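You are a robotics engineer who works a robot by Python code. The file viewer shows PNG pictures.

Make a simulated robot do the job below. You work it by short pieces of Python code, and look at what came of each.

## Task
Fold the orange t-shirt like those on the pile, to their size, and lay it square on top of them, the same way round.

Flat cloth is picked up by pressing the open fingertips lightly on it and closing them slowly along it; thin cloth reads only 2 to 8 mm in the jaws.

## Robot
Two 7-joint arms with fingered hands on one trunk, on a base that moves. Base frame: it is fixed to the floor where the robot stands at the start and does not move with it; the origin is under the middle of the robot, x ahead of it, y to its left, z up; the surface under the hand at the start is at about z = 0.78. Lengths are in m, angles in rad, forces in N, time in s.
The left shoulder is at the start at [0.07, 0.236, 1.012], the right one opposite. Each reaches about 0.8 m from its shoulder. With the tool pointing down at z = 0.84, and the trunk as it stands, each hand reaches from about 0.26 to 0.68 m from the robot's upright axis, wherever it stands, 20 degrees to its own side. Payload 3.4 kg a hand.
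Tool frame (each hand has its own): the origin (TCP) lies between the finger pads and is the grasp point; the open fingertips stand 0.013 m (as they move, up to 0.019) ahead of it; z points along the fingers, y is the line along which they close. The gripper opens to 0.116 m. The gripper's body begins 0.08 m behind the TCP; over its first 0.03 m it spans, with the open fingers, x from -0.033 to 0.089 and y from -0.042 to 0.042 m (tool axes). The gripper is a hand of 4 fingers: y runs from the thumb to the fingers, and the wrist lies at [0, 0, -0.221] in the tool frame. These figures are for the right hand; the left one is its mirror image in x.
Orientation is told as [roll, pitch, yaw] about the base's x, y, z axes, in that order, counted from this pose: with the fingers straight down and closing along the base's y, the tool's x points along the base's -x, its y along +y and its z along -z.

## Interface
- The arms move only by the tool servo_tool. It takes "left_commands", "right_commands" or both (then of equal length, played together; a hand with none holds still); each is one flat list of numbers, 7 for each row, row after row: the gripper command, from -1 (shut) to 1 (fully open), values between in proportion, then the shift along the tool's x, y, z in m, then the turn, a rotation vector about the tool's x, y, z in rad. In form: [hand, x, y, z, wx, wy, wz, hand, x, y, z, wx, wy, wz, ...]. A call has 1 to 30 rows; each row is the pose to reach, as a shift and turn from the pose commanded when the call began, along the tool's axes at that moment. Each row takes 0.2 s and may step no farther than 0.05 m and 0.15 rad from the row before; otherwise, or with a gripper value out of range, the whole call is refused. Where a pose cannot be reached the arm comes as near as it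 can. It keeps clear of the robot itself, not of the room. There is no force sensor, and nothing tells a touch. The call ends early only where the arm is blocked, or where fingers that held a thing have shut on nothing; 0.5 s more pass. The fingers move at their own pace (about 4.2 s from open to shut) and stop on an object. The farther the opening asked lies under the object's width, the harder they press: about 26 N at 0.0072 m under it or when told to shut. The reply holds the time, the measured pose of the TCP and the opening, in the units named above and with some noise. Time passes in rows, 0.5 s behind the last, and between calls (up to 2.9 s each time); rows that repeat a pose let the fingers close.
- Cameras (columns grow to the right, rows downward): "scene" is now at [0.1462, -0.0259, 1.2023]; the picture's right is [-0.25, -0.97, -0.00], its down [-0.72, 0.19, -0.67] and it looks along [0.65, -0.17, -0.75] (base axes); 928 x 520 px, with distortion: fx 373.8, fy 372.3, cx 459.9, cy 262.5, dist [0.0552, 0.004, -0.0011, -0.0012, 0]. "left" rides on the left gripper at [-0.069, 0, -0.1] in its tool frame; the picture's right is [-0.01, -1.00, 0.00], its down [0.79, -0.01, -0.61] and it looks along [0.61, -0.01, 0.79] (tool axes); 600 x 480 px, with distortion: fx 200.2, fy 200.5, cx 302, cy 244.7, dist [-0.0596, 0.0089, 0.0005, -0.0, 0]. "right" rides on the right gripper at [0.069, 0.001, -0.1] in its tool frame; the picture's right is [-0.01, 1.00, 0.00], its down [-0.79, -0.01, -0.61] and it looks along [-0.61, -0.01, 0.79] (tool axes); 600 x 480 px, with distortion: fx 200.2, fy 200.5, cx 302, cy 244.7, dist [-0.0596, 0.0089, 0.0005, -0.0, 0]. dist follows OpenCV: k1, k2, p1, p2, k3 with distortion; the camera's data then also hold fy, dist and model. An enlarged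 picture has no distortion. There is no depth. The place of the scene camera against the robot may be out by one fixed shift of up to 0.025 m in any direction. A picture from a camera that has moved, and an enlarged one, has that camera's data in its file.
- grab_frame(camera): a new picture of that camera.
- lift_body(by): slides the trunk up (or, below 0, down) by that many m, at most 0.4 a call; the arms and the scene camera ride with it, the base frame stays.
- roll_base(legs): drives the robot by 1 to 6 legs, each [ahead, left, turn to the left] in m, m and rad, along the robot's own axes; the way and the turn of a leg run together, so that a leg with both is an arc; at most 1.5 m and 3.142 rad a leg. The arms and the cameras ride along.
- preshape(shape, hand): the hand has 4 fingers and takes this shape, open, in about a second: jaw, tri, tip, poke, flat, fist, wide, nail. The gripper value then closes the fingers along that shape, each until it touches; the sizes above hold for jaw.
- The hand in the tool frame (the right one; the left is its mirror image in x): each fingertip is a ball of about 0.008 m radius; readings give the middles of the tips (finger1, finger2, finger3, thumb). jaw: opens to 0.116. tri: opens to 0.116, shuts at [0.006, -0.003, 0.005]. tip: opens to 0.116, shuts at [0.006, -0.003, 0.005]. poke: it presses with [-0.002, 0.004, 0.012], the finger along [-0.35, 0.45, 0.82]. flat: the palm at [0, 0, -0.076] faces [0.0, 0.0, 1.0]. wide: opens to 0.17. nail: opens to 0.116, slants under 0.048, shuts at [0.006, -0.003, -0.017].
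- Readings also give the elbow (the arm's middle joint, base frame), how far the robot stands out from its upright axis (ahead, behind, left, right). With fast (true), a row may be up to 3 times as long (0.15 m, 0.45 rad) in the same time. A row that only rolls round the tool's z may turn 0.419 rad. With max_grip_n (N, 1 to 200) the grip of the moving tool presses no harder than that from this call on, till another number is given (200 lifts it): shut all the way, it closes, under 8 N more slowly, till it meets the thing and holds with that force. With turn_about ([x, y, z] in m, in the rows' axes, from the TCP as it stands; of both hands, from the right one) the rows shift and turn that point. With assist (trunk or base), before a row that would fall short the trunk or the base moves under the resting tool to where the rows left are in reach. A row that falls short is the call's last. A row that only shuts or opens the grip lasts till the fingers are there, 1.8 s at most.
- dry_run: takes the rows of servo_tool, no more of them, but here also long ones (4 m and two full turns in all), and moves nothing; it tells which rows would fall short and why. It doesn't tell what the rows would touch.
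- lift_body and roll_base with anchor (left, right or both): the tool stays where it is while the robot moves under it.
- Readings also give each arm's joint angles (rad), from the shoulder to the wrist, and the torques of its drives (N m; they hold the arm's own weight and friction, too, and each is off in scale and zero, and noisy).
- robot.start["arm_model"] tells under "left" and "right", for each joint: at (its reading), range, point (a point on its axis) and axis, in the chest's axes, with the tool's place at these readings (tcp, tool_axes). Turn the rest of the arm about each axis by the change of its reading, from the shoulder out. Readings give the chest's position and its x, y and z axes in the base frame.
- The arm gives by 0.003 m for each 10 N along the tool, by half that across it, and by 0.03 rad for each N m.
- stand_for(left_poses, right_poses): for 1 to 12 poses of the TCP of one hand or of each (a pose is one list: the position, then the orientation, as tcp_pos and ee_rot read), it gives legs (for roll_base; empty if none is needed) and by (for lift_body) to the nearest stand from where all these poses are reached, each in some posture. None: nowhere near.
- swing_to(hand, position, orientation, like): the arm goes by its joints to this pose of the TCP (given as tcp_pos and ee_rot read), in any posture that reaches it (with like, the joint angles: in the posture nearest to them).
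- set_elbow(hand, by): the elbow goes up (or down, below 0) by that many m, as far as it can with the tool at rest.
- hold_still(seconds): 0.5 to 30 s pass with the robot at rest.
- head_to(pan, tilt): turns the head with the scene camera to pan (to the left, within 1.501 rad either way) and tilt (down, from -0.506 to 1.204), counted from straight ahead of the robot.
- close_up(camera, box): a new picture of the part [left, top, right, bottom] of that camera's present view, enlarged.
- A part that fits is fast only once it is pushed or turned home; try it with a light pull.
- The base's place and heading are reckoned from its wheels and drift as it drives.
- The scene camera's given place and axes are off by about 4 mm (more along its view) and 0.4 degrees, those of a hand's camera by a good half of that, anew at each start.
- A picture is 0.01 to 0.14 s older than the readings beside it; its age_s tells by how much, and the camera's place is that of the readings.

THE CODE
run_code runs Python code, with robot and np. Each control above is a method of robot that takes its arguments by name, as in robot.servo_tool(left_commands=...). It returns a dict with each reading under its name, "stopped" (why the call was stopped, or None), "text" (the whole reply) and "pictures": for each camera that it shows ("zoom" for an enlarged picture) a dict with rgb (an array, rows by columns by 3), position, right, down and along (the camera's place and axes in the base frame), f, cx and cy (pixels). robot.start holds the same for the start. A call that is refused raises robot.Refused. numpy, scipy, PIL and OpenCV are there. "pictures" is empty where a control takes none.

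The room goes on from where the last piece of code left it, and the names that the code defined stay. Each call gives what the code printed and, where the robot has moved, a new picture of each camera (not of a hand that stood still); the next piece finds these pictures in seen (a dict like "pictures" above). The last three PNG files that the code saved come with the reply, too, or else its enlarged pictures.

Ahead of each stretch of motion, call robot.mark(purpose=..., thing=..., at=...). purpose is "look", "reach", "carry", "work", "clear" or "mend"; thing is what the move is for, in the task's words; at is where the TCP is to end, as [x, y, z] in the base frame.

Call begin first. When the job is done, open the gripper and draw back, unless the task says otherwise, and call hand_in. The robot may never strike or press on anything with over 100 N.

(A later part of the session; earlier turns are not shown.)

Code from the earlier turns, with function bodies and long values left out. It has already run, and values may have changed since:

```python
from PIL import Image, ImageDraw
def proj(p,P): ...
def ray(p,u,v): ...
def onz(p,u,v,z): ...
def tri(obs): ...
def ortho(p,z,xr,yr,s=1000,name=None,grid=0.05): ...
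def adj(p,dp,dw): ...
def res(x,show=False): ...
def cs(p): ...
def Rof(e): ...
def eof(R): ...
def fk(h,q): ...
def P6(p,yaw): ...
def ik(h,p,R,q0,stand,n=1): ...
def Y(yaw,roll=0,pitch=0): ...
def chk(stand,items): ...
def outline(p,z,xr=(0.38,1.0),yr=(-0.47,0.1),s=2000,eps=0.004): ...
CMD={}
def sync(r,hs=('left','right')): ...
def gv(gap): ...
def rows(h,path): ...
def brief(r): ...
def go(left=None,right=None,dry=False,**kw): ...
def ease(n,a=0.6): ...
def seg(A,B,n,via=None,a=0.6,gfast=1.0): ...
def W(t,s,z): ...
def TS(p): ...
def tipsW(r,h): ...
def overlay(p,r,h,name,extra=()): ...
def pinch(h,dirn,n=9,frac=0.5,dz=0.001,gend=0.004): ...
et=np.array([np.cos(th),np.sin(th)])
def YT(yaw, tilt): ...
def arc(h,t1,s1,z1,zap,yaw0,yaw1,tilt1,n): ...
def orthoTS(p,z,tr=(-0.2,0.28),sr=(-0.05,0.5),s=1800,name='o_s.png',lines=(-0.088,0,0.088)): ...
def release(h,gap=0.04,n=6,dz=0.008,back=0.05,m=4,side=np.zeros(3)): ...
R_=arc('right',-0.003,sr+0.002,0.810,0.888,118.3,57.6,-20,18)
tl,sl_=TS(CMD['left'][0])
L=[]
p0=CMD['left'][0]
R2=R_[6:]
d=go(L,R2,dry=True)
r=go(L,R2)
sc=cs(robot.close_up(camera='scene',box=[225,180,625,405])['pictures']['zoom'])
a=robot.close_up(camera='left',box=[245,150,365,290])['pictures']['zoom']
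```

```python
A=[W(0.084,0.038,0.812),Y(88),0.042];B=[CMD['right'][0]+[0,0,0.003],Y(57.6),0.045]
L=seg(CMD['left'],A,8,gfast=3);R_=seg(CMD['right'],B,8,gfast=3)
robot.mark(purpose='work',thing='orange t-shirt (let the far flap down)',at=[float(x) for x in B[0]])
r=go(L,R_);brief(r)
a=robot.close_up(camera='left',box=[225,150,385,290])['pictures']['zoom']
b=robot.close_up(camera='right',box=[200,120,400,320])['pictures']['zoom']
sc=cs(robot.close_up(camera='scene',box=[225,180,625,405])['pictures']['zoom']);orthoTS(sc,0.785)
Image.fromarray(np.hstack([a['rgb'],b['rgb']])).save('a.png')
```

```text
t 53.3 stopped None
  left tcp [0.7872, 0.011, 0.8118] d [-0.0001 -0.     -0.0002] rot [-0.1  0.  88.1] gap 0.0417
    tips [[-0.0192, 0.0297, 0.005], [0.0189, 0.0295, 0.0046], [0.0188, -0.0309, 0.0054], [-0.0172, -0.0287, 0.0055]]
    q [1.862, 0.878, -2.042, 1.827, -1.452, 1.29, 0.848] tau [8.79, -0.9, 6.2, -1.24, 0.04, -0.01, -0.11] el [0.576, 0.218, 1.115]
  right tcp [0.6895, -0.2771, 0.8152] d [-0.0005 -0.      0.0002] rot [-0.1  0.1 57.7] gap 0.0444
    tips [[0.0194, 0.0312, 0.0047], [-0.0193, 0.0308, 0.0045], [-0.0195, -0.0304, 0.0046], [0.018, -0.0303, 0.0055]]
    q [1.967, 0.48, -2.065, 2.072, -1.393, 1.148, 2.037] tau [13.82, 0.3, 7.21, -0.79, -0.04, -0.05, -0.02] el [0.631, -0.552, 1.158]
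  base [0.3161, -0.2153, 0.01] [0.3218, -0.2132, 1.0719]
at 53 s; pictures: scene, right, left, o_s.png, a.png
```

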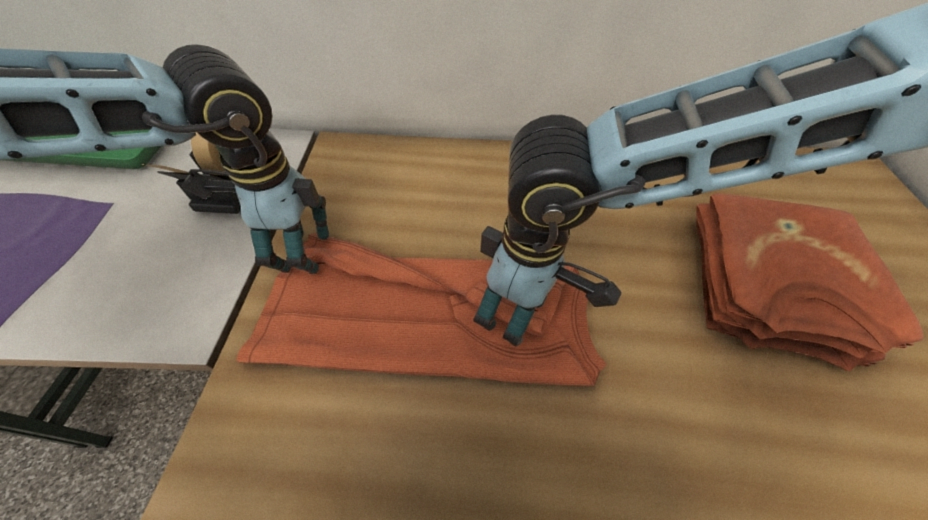

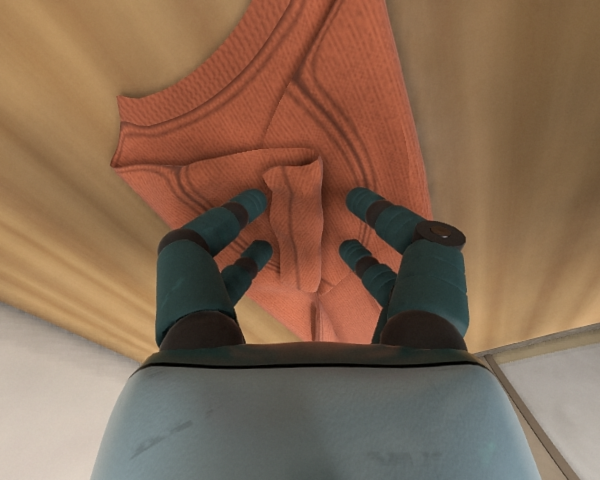

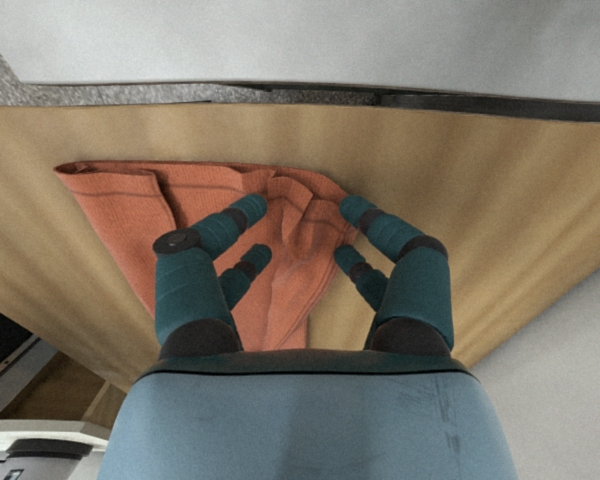

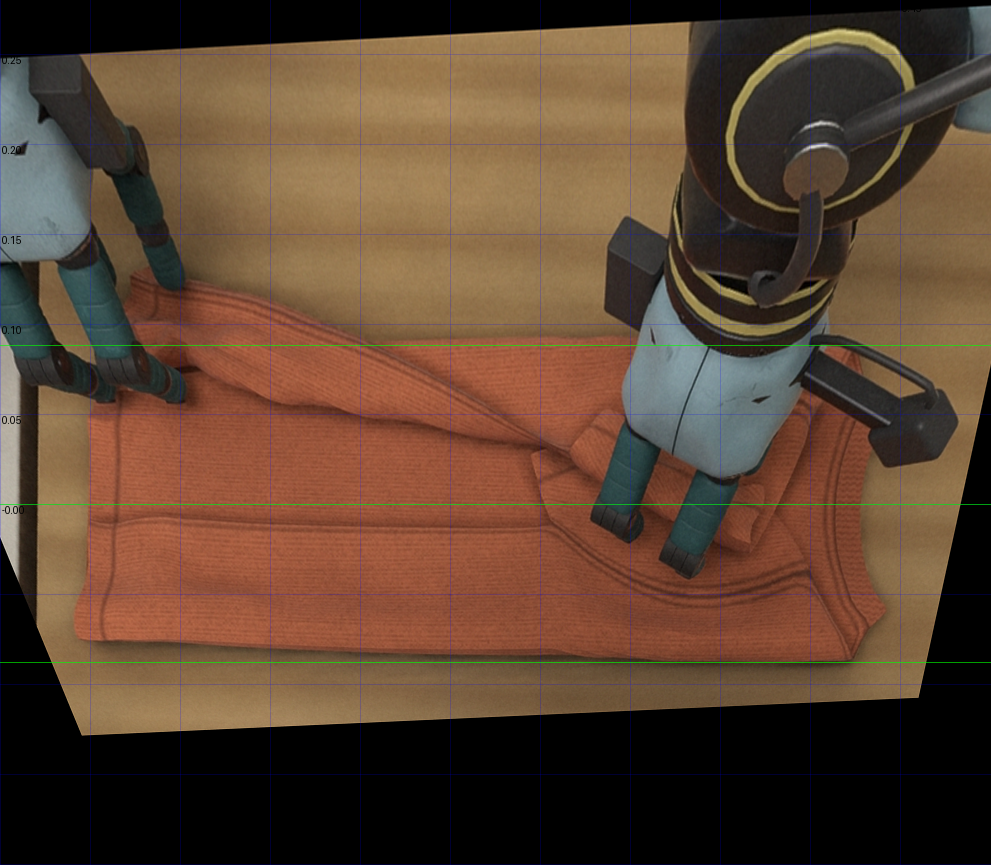

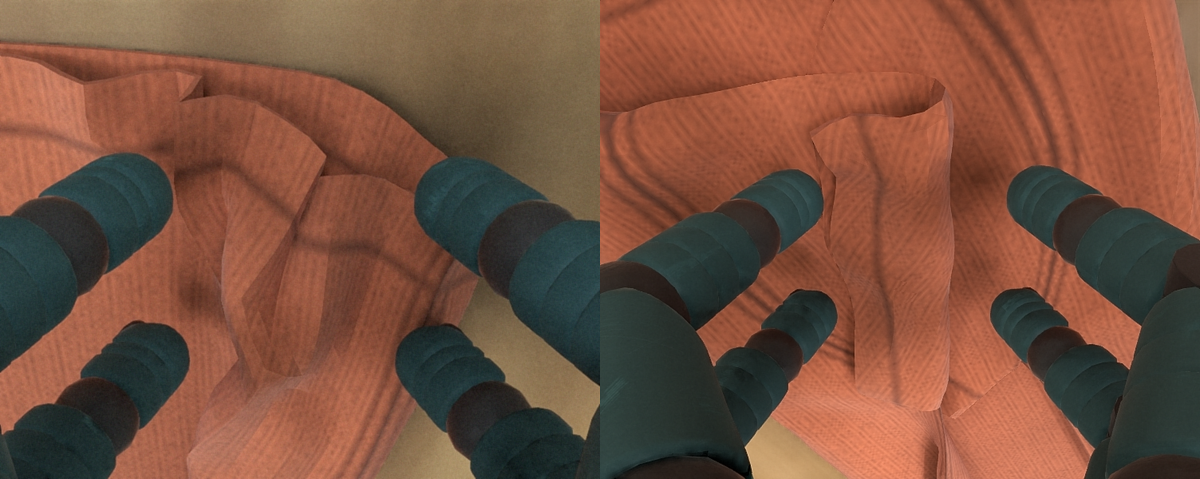

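```python
c=cs(robot.close_up(camera='scene',box=[265,215,425,305])['pictures']['zoom'])
a2=robot.close_up(camera='left',box=[200,140,400,350])['pictures']['zoom']
b2=robot.close_up(camera='right',box=[270,260,390,350])['pictures']['zoom']
```

```text
at 53 s; pictures: 095_zoom.png, 096_zoom.png, 097_zoom.png
```

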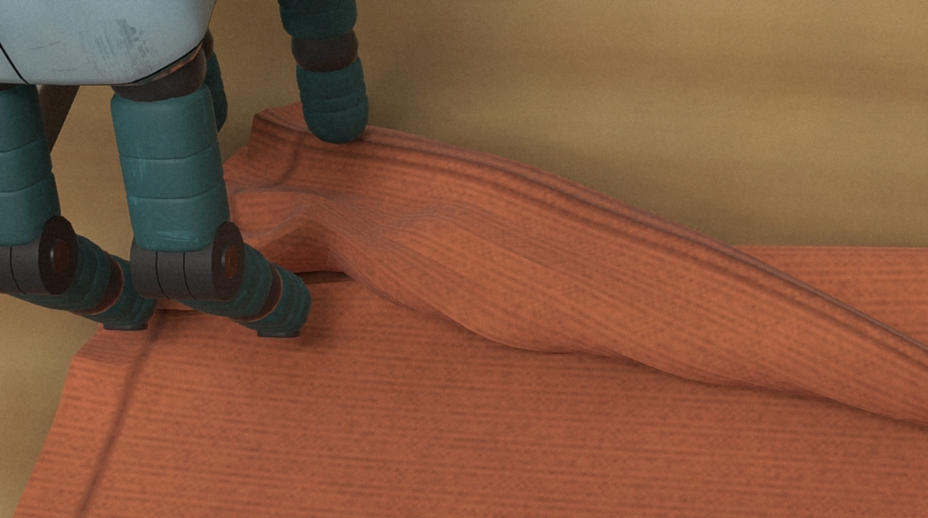

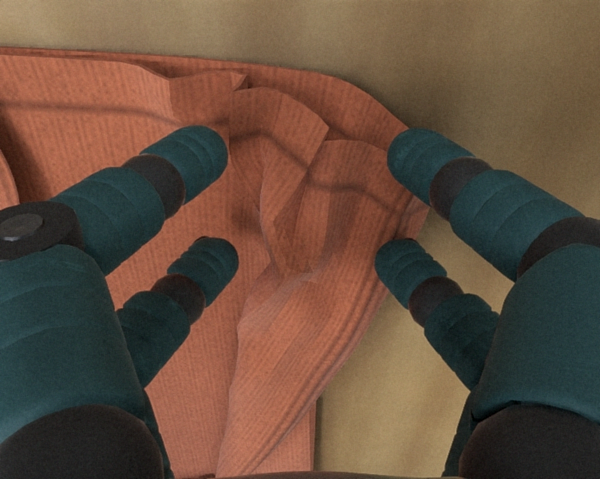

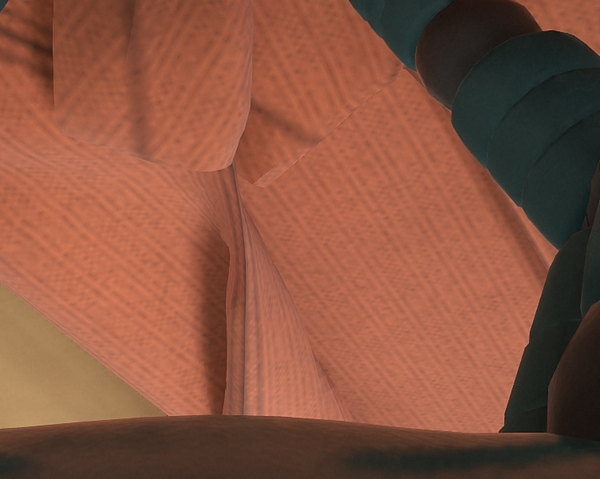

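```python
from scipy.interpolate import PchipInterpolator as PC
def tcp_for_tip(tip,R,gap,sign): return np.array(tip)-R@np.array([0,sign*(gap/2+0.008),0.0045])
key=np.array([[0,0.113,0.8075,0],[2.5,0.134,0.811,9],[5,0.144,0.7935,15],[8,0.117,0.7945,15],[10,0.100,0.803,15],[13,0.065,0.806,13],[17,0.018,0.8035,10],[19,0.003,0.807,9],[21,-0.003,0.835,5]])
f=PC(key[:,0],key[:,1:]);L=[]
for i in range(1,22):
    t,z,tl_=f(i);R=YT(88,tl_);L.append([tcp_for_tip(W(t,0.038,z),R,0.042,-1),R,0.042])
n=Y(57.6)[:,1];p=CMD['right'][0]
B=[p+n*0.012+[0,0,-0.003],Y(57.6),0.045];B2=[p+n*0.066+[0,0,-0.005],Y(57.6),0.045];B3=[B2[0]+n*0.01+[0,0,0.04],Y(57.6),0.045]
R_=seg(CMD['right'],B,3,a=0.2)+seg(B,B2,9,a=0.1)+seg(B2,B3,4,via=B2[0]+n*0.01)
d=go(L,R_,dry=True);print(d['text'])
if 'every row' in d['text']:
    robot.mark(purpose='work',thing='orange t-shirt (stroke the far flap and cuff flat)',at=[float(x) for x in L[-1][0]])
    r=go(L,R_);brief(r)
    sc=cs(robot.close_up(camera='scene',box=[225,180,625,405])['pictures']['zoom']);orthoTS(sc,0.787)
```

```text
every row is in reach
left fingertips at the last pose, as now bent (base frame): [[0.643, 0.035, 0.84], [0.642, -0.003, 0.84], [0.701, -0.005, 0.834], [0.701, 0.032, 0.835]]
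right fingertips at the last pose, as now bent (base frame): [[0.589, -0.236, 0.845], [0.61, -0.204, 0.845], [0.662, -0.237, 0.845], [0.642, -0.268, 0.845]]
t 58.0 stopped None
  left tcp [0.672, 0.015, 0.8418] d [ 0.0001 -0.0001 -0.0002] rot [ 5.2 -0.1 88.1] gap 0.0417
    tips [[-0.0192, 0.0297, 0.005], [0.0189, 0.0295, 0.0046], [0.0188, -0.0309, 0.0054], [-0.0172, -0.0287, 0.0055]]
    q [1.967, 1.134, -2.025, 2.246, -1.424, 1.445, 1.018] tau [7.12, -2.53, 5.44, -0.94, 0.13, 0.13, -0.01] el [0.519, 0.261, 1.114]
  right tcp [0.6254, -0.2363, 0.85] d [-0.0004  0.     -0.    ] rot [-0.1  0.1 57.6] gap 0.0444
    tips [[0.0194, 0.0312, 0.0047], [-0.019, 0.0294, 0.0051], [-0.0195, -0.0304, 0.0046], [0.018, -0.0303, 0.0055]]
    q [2.039, 0.365, -1.941, 2.194, -1.309, 1.176, 2.267] tau [13.07, 0.48, 6.85, -0.72, -0.01, 0.0, 0.03] el [0.632, -0.521, 1.182]
  base [0.3161, -0.2153, 0.01] [0.3214, -0.213, 1.0721]
at 58 s; pictures: scene, right, left, o_s.png
```

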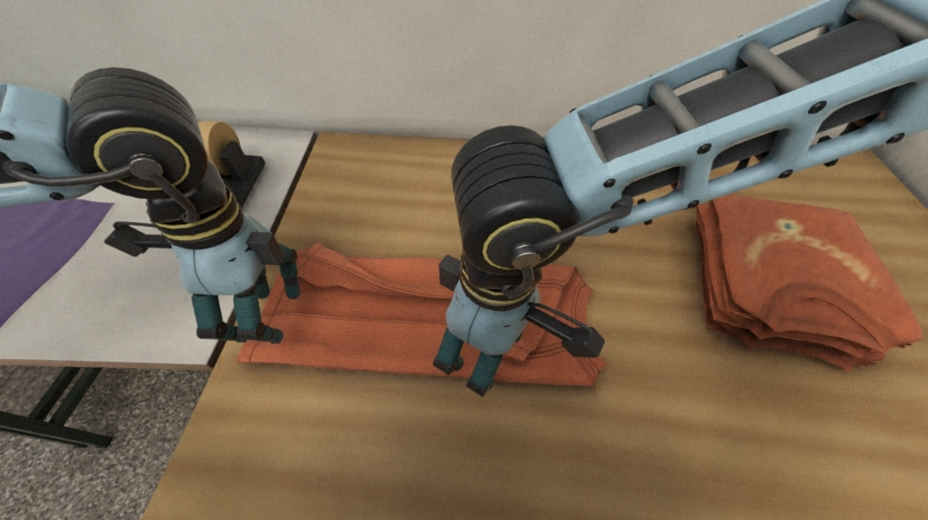

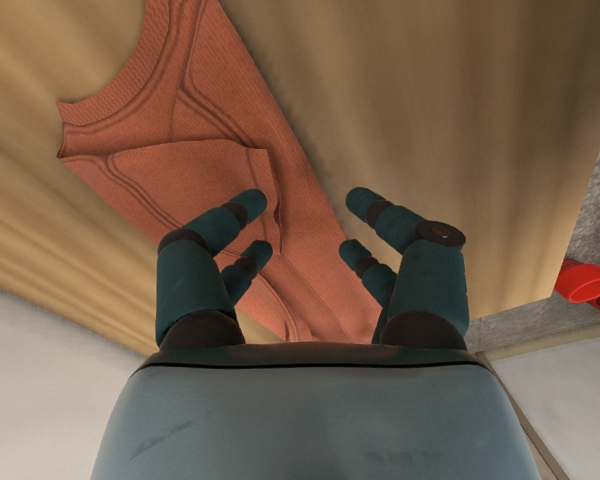

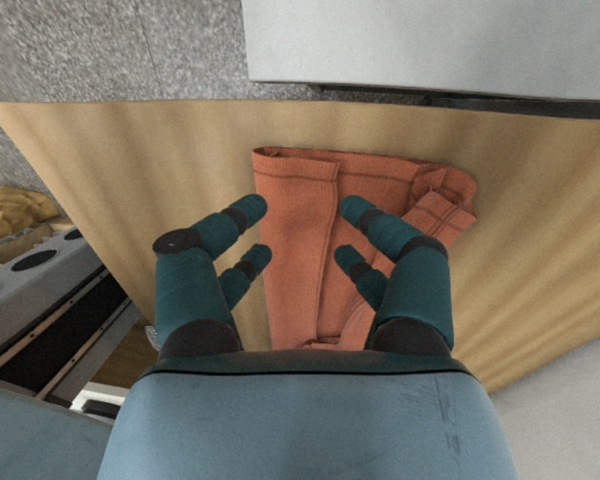

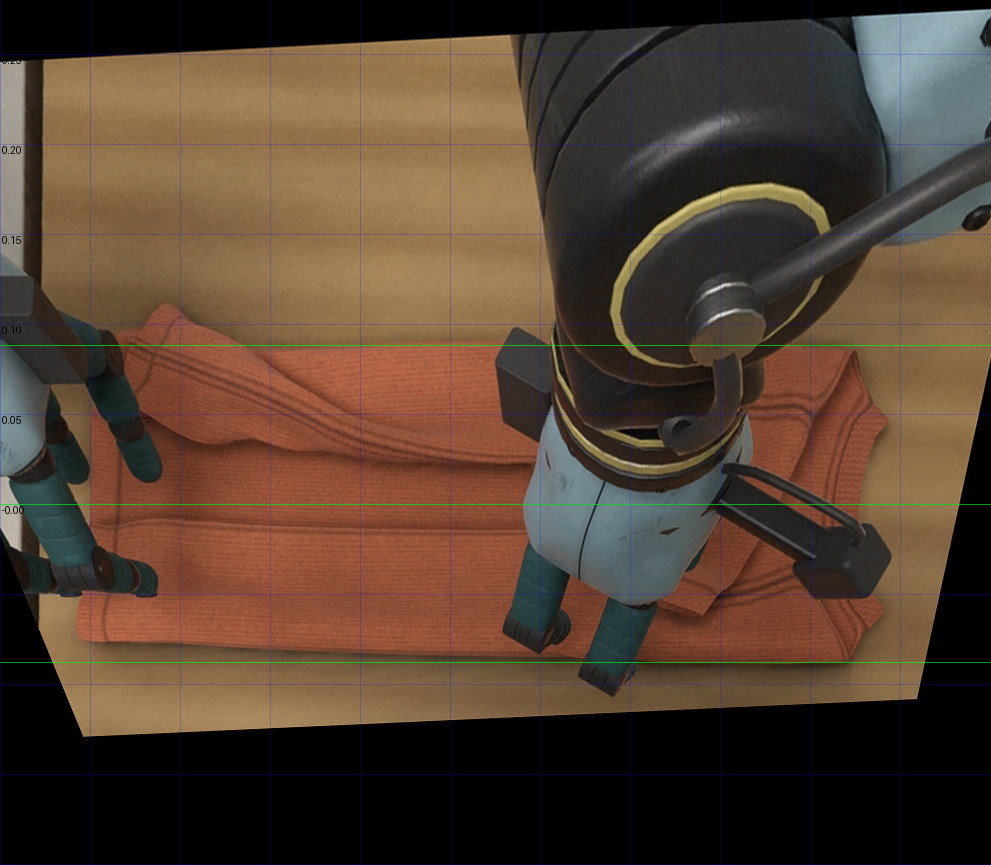

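```python
c=cs(robot.close_up(camera='scene',box=[265,225,425,315])['pictures']['zoom'])
a2=robot.close_up(camera='left',box=[370,145,500,260])['pictures']['zoom']
b2=robot.close_up(camera='right',box=[255,280,355,350])['pictures']['zoom']
```

```text
at 58 s; pictures: 102_zoom.png, 103_zoom.png, 104_zoom.png
```

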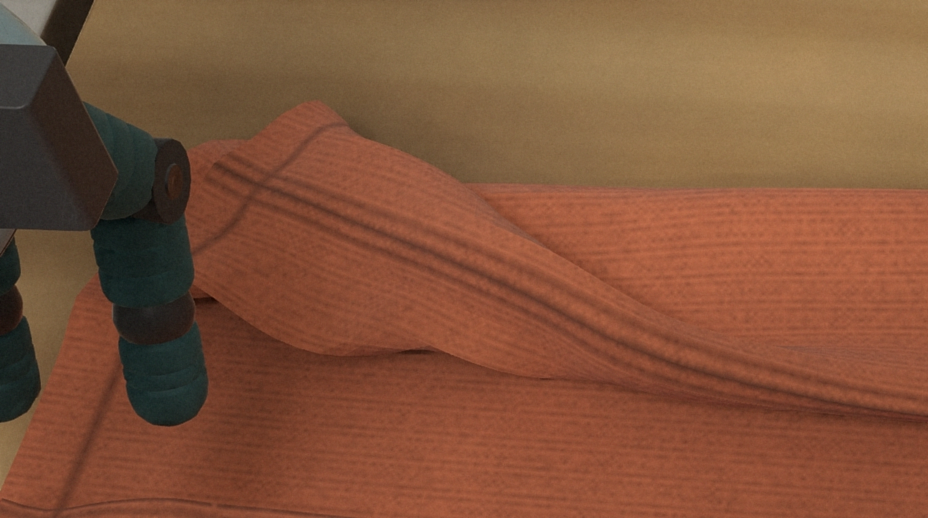

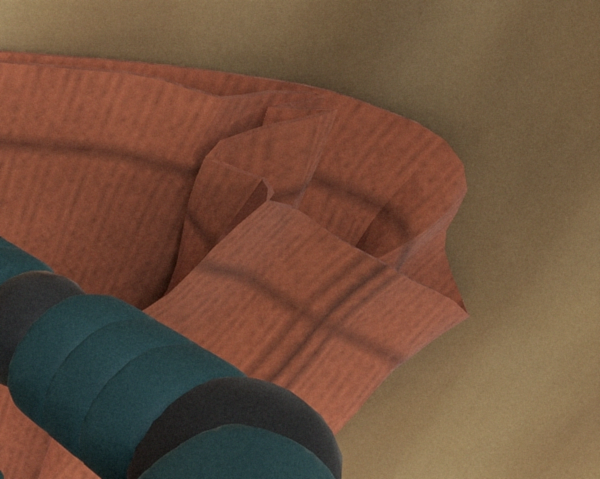

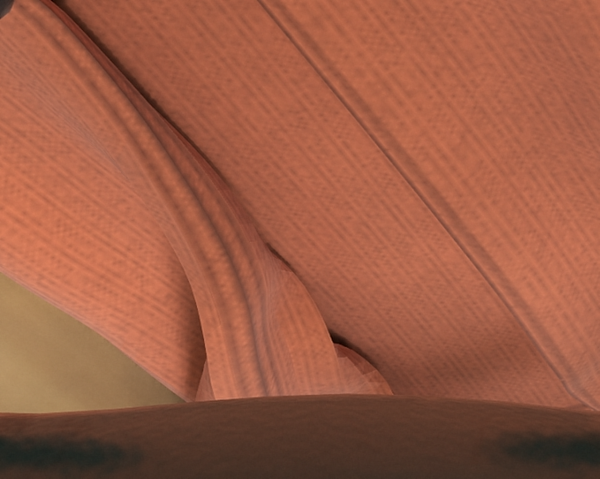

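```python
for k,o in {'seam_hem':[(c,222,162),(a2,390,266)],'seam_st':[(c,260,184),(a2,322,322)],'far':[(c,315,101),(a2,467,316)],'far_st':[(c,345,125),(a2,402,362)],'near_st':[(c,197,253),(a2,203,265)]}.items():
    X,e=tri(o);print(k,X.round(4),TS(X).round(4),e)
for uv in [(270,200),(218,145),(335,113),(465,190),(360,247)]:
    print(uv,[ (z,TS(onz(a2,*uv,z)).round(3).tolist()) for z in (0.785,0.795,0.805)])
for uv in [(400,238),(320,353),(540,378),(500,285),(650,358)]:
    print(uv,[ (z,TS(onz(c,*uv,z)).round(3).tolist()) for z in (0.79,0.8,0.81)])
```

```text
seam_hem [0.7834 0.0171 0.8022] [0.0799 0.0321] [array([ 0.1, -3. ]), array([-4.8, -1.3])]
seam_st [0.7761 0.0056 0.8029] [0.0729 0.0438] [array([ 0.1, -2.6]), array([-3.8, -1.3])]
far [0.8095 0.0022 0.7934] [0.1065 0.046 ] [array([-0. , -0.7]), array([-1.1, -0.4])]
far_st [ 0.8008 -0.0079  0.7949] [0.0982 0.0564] [array([-0.1, -1.7]), array([-2.4, -0.8])]
near_st [0.7533 0.0159 0.8022] [0.0498 0.0343] [array([-1.1,  5. ]), array([6.8, 2.5])]
(270, 200) [(0.785, [0.065, 0.027]), (0.795, [0.059, 0.024]), (0.805, [0.054, 0.02])]
(218, 145) [(0.785, [0.051, 0.017]), (0.795, [0.047, 0.014]), (0.805, [0.042, 0.011])]
(335, 113) [(0.785, [0.07, 0.011]), (0.795, [0.064, 0.008]), (0.805, [0.058, 0.005])]
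(465, 190) [(0.785, [0.099, 0.024]), (0.795, [0.092, 0.02]), (0.805, [0.084, 0.017])]
(360, 247) [(0.785, [0.086, 0.036]), (0.795, [0.079, 0.032]), (0.805, [0.072, 0.028])]
(400, 238) [(0.79, [0.066, 0.077]), (0.8, [0.06, 0.081]), (0.81, [0.053, 0.085])]
(320, 353) [(0.79, [0.032, 0.066]), (0.8, [0.026, 0.07]), (0.81, [0.02, 0.075])]
(540, 378) [(0.79, [0.027, 0.12]), (0.8, [0.021, 0.123]), (0.81, [0.016, 0.127])]
(500, 285) [(0.79, [0.054, 0.105]), (0.8, [0.047, 0.109]), (0.81, [0.041, 0.112])]
(650, 358) [(0.79, [0.034, 0.146]), (0.8, [0.028, 0.148]), (0.81, [0.022, 0.151])]
at 58 s; pictures: none, as the robot has not moved
```

```python
A=[W(0.069,0.059,0.8005),Y(65),0.058]
top=[A[0]+[0,0,0.03],Y(65),0.058]
L=seg(CMD['left'],top,7,gfast=1.5,a=0.4)+seg(top,A,4,a=0.7)
robot.mark(purpose='mend',thing='orange t-shirt (take the bunched hem corner by its seam)',at=[float(x) for x in A[0]])
r=go(L);brief(r)
a2=robot.close_up(camera='left',box=[205,140,405,300])['pictures']['zoom']
```

```text
t 60.7 stopped None
  left tcp [0.7714, -0.0095, 0.8011] d [-0.0002 -0.0001  0.0006] rot [-0.1 -0.1 64.9] gap 0.0578
    tips [[-0.0186, 0.0371, 0.0045], [0.0192, 0.0373, 0.0058], [0.0196, -0.0362, 0.0043], [-0.0173, -0.0367, 0.005]]
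    q [1.81, 0.864, -2.007, 1.888, -1.504, 1.283, 0.538] tau [8.58, -0.78, 5.67, -0.43, -0.18, -0.17, 0.08] el [0.581, 0.215, 1.108]
  right tcp [0.6253, -0.2364, 0.85] d [-0.0005 -0.0001 -0.    ] rot [-0.1  0.1 57.6] gap 0.0444
    tips [[0.0194, 0.0312, 0.0047], [-0.019, 0.0294, 0.0051], [-0.0195, -0.0304, 0.0046], [0.018, -0.0303, 0.0055]]
    q [2.039, 0.363, -1.943, 2.196, -1.312, 1.175, 2.269] tau [13.03, 0.34, 6.59, -0.98, -0.03, -0.03, 0.0] el [0.632, -0.52, 1.183]
  base [0.3161, -0.2153, 0.01] [0.3216, -0.2131, 1.0731]
at 61 s; pictures: scene, left, 106_zoom.png
```

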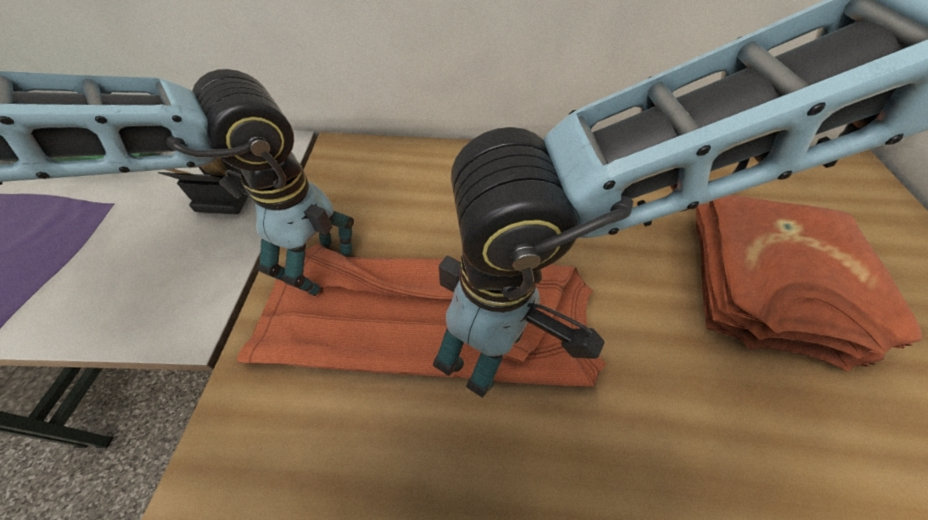

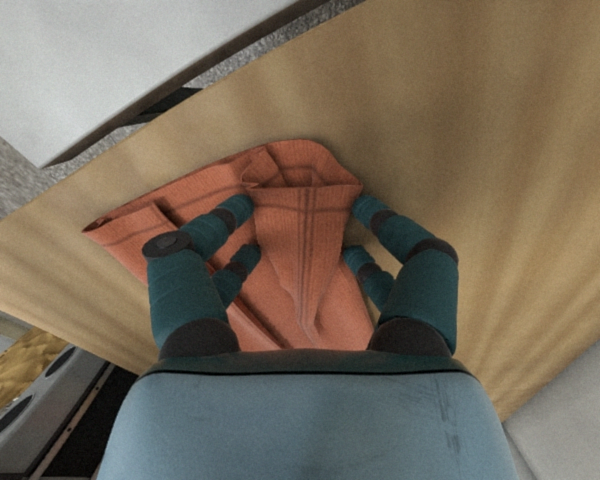

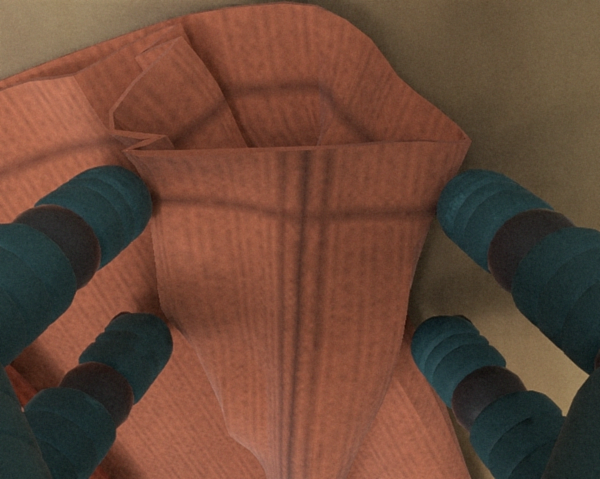

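```python
robot.mark(purpose='mend',thing='orange t-shirt (pinch the side seam)',at=[float(x) for x in A[0]])
r=go(pinch('left',-et,n=11,dz=0.002,frac=0.0));brief(r)
a2=robot.close_up(camera='left',box=[225,140,385,290])['pictures']['zoom']
c=cs(robot.close_up(camera='scene',box=[255,225,425,320])['pictures']['zoom'])
```

```text
t 64.4 stopped None
  left tcp [0.7712, -0.0091, 0.8022] d [-0.0004  0.0003 -0.0003] rot [-0.1 -0.1 64.9] gap 0.0134
    tips [[-0.0191, 0.0058, 0.0007], [0.019, 0.008, 0.0017], [0.0188, -0.0086, 0.0021], [-0.0179, -0.0101, 0.0024]]
    q [1.812, 0.866, -2.005, 1.89, -1.503, 1.285, 0.538] tau [9.3, -0.64, 5.66, -0.39, -0.02, 0.01, -0.05] el [0.58, 0.215, 1.108]
  right tcp [0.6253, -0.2364, 0.85] d [-0.0005 -0.0001 -0.    ] rot [-0.1  0.1 57.6] gap 0.0444
    tips [[0.0194, 0.0312, 0.0047], [-0.019, 0.0294, 0.0051], [-0.0195, -0.0304, 0.0046], [0.018, -0.0303, 0.0055]]
    q [2.039, 0.363, -1.943, 2.196, -1.312, 1.175, 2.269] tau [12.81, 0.46, 7.06, -1.02, -0.01, -0.05, 0.05] el [0.632, -0.52, 1.183]
  base [0.3161, -0.2153, 0.01] [0.3216, -0.2132, 1.0731]
at 64 s; pictures: scene, left, 109_zoom.png, 110_zoom.png
```

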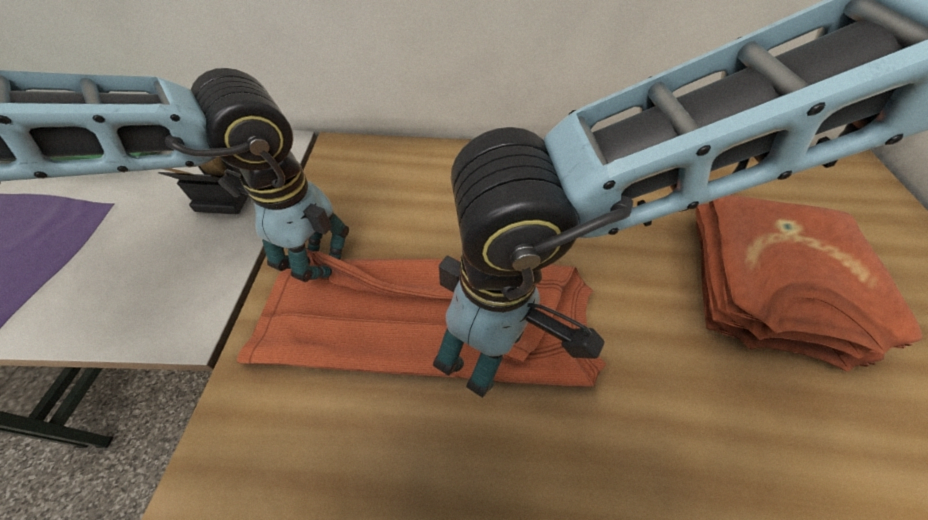

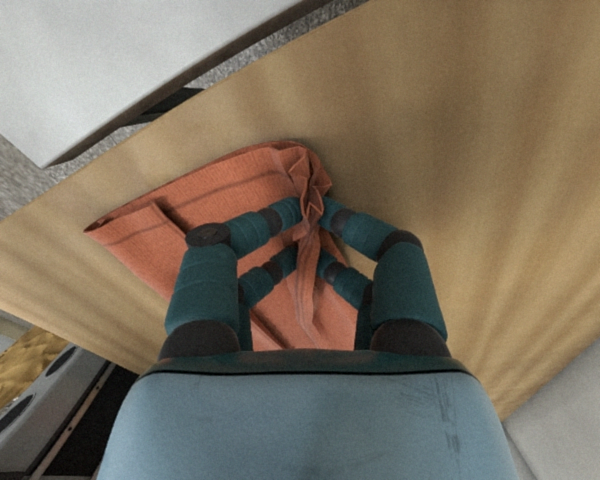

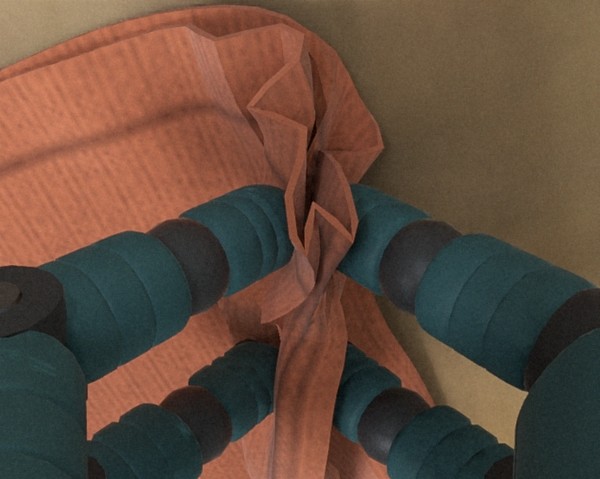

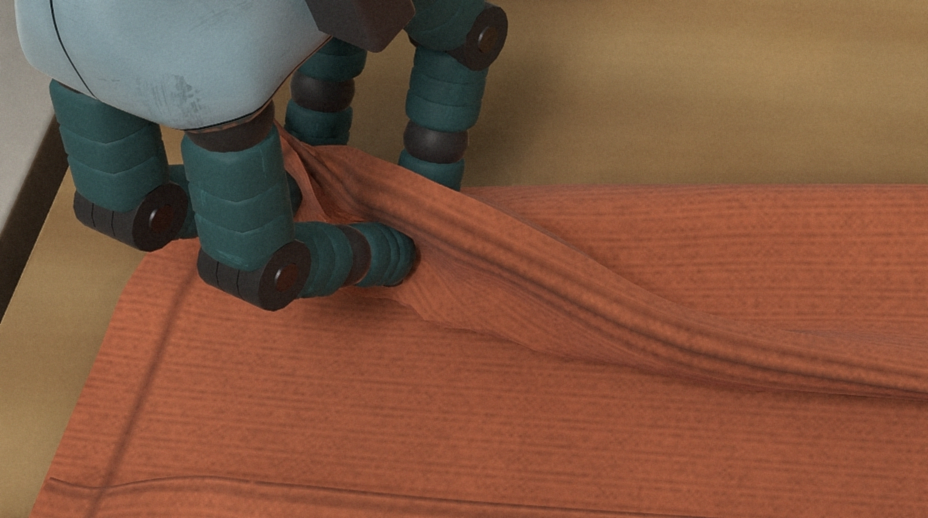

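```python
key=np.array([[0,0.069,0.059,0.8025,65,0],[3,0.073,0.049,0.824,74,-4],[6,0.072,0.038,0.837,84,-13],[9,0.060,0.034,0.824,88,-27],[12,0.054,0.034,0.805,88,-36]])
f=PC(key[:,0],key[:,1:]);L=[]
for i in range(1,13):
    t,s,z,yw,tl_=f(i);L.append([W(t,s,z),YT(yw,tl_),0.0])
d=go(L,dry=True);print(d['text'])
robot.mark(purpose='mend',thing='orange t-shirt (lay the hem corner inward)',at=[float(x) for x in L[-1][0]])
r=go(L);brief(r)
a2=robot.close_up(camera='left',box=[225,140,385,290])['pictures']['zoom']
c=cs(robot.close_up(camera='scene',box=[255,225,425,320])['pictures']['zoom'])
```

```text
every row is in reach
left fingertips at the last pose, as now bent (base frame): [[0.754, 0.035, 0.801], [0.751, -0.003, 0.799], [0.765, -0.003, 0.809], [0.767, 0.033, 0.809]]
t 67.4 stopped None
  left tcp [0.7577, 0.0163, 0.8049] d [ 0.0002  0.0002 -0.0001] rot [-35.9  -0.2  87.9] gap 0.0129
    tips [[-0.0191, 0.0058, 0.0007], [0.0185, 0.0074, 0.0009], [0.0188, -0.0086, 0.0021], [-0.0167, -0.0104, 0.0035]]
    q [1.785, 1.264, -2.155, 2.438, -2.477, 1.094, 1.403] tau [5.33, -0.88, 5.06, 1.23, -0.6, -0.15, 0.06] el [0.492, 0.277, 1.08]
  right tcp [0.6253, -0.2362, 0.85] d [-0.0005  0.0001 -0.    ] rot [-0.1  0.1 57.6] gap 0.0444
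    tips [[0.0194, 0.0312, 0.0047], [-0.019, 0.0294, 0.0051], [-0.0195, -0.0304, 0.0046], [0.018, -0.0303, 0.0055]]
    q [2.039, 0.365, -1.941, 2.194, -1.311, 1.176, 2.267] tau [12.96, -0.01, 6.8, -0.93, 0.0, -0.01, 0.02] el [0.632, -0.52, 1.183]
  base [0.3161, -0.2153, 0.012] [0.3211, -0.2129, 1.0726]
at 67 s; pictures: scene, left, 114_zoom.png, 115_zoom.png
```

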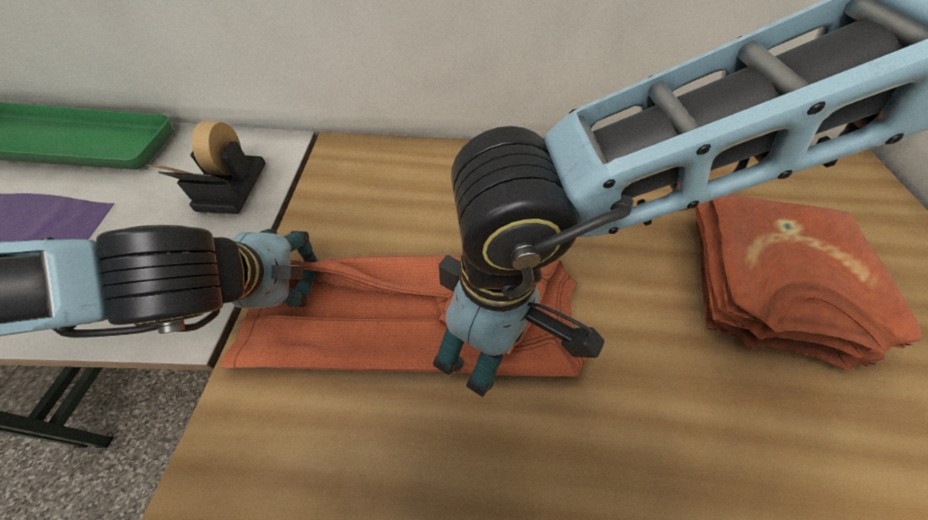

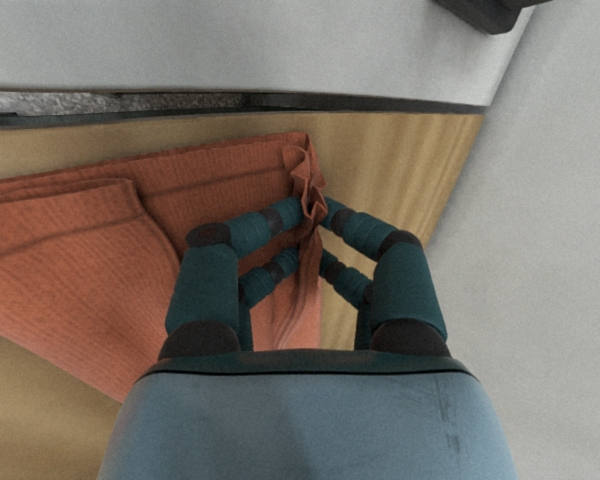

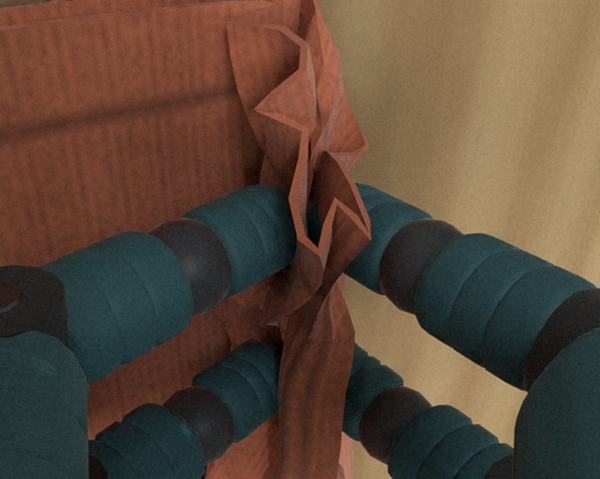

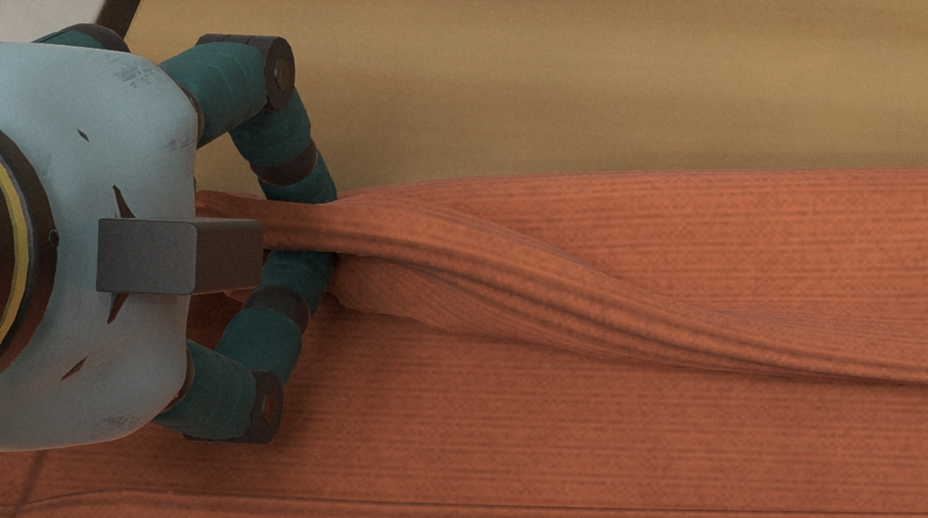

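```python
key=np.array([[0,0.0625,0.807,-36,0.0],[3,0.062,0.809,-20,0.022],[7,0.060,0.807,0,0.045],[10,0.046,0.804,5,0.05],[14,0.018,0.802,6,0.05],[16,0.006,0.806,5,0.05],[18,0.002,0.835,2,0.05]])
f=PC(key[:,0],key[:,1:]);L=[]
for i in range(1,19):
    t,z,tl_,g=f(i);R=YT(88,tl_);L.append([tcp_for_tip(W(t,0.030,z),R,g,-1),R,0.05])
d=go(L,dry=True);print(d['text'])
robot.mark(purpose='mend',thing='orange t-shirt (stroke the hem corner flat)',at=[float(x) for x in L[-1][0]])
r=go(L);brief(r)
a2=robot.close_up(camera='left',box=[330,120,500,260])['pictures']['zoom']
c=cs(robot.close_up(camera='scene',box=[255,225,425,320])['pictures']['zoom'])
sc=cs(robot.close_up(camera='scene',box=[205,180,625,405])['pictures']['zoom']);orthoTS(sc,0.787)
Image.fromarray(a2['rgb']).save('a.png');Image.fromarray(c['rgb']).save('b.png')
```

```text
every row is in reach
left fingertips at the last pose, as now bent (base frame): [[0.667, 0.042, 0.84], [0.665, 0.004, 0.84], [0.681, 0.003, 0.838], [0.683, 0.04, 0.837]]
t 71.7 stopped None
  left tcp [0.6725, 0.0233, 0.8407] d [-0.0004  0.0002  0.0001] rot [ 2.2 -0.1 88. ] gap 0.0505
    tips [[-0.0193, 0.0333, 0.0038], [0.0196, 0.0335, 0.0047], [0.0187, -0.0325, 0.0041], [-0.0191, -0.0326, 0.0053]]
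    q [1.998, 1.19, -2.059, 2.292, -1.482, 1.422, 1.012] tau [6.32, -2.51, 4.89, -0.93, 0.04, 0.02, -0.04] el [0.505, 0.268, 1.112]
  right tcp [0.6253, -0.2362, 0.85] d [-0.0005  0.0001 -0.    ] rot [-0.1  0.1 57.6] gap 0.0444
    tips [[0.0194, 0.0312, 0.0047], [-0.019, 0.0294, 0.0051], [-0.0195, -0.0304, 0.0046], [0.018, -0.0303, 0.0055]]
    q [2.037, 0.363, -1.941, 2.194, -1.311, 1.176, 2.267] tau [13.67, 0.61, 6.62, -0.62, -0.01, -0.03, 0.01] el [0.632, -0.52, 1.183]
  base [0.3161, -0.2153, 0.01] [0.3212, -0.2129, 1.0727]
at 72 s; pictures: scene, left, o_s.png, a.png, b.png
```

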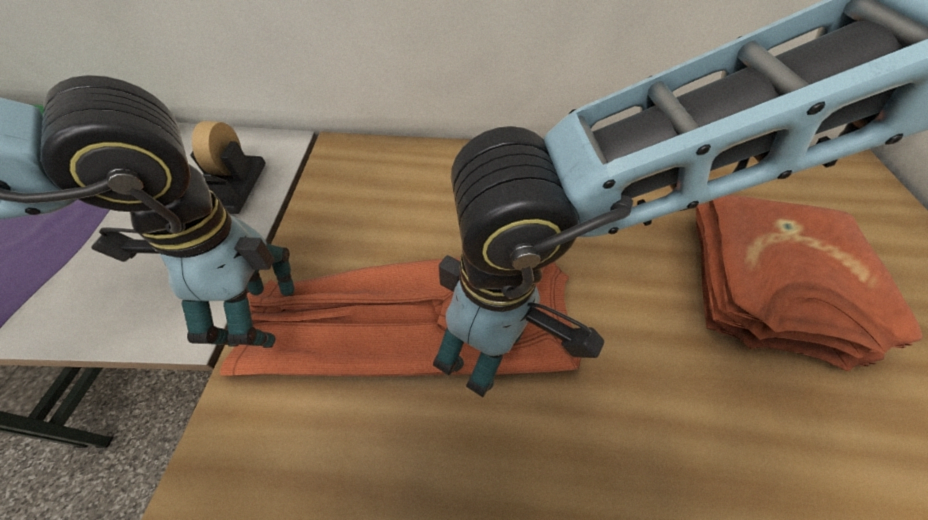

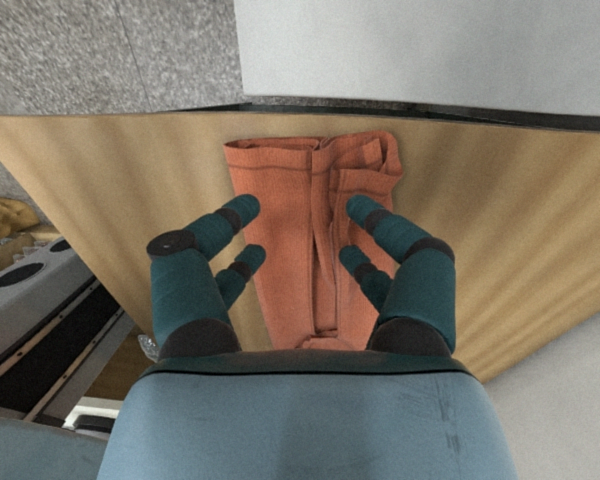

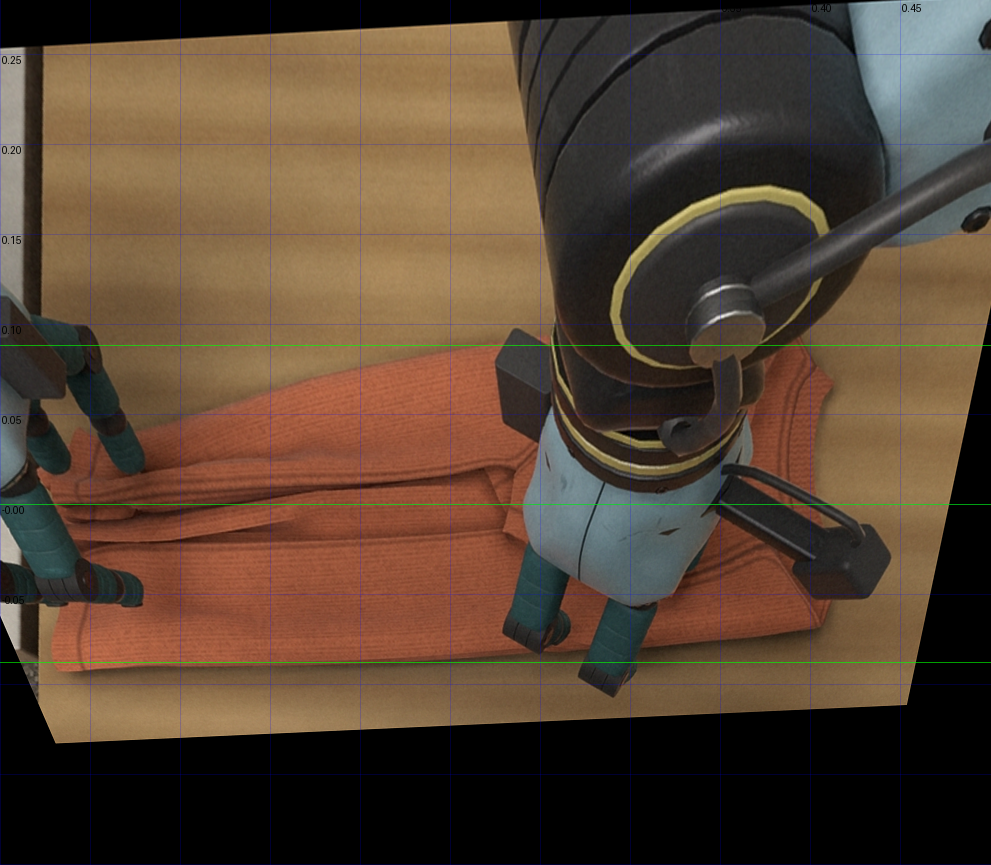

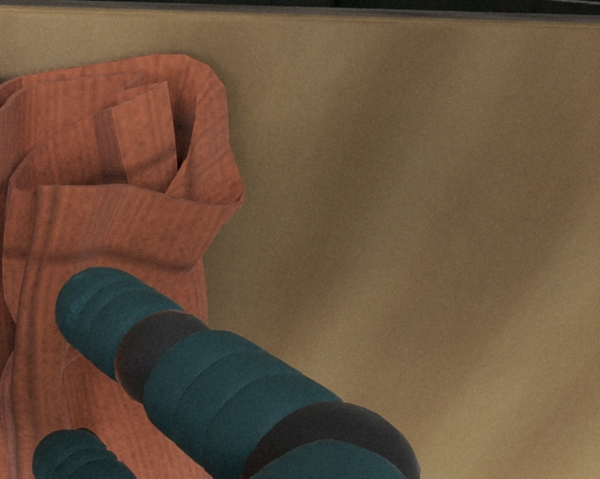

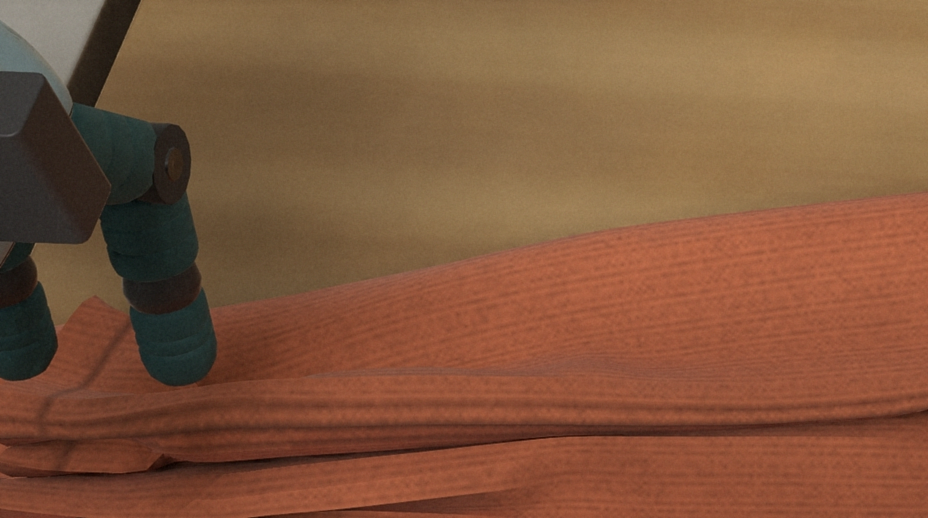

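```python
a3=robot.close_up(camera='left',box=[290,115,420,215])['pictures']['zoom']
a4=robot.close_up(camera='left',box=[215,115,420,350])['pictures']['zoom']
c=cs(robot.close_up(camera='scene',box=[210,255,370,380])['pictures']['zoom'])
```

```text
at 72 s; pictures: 123_zoom.png, 124_zoom.png, 125_zoom.png
```

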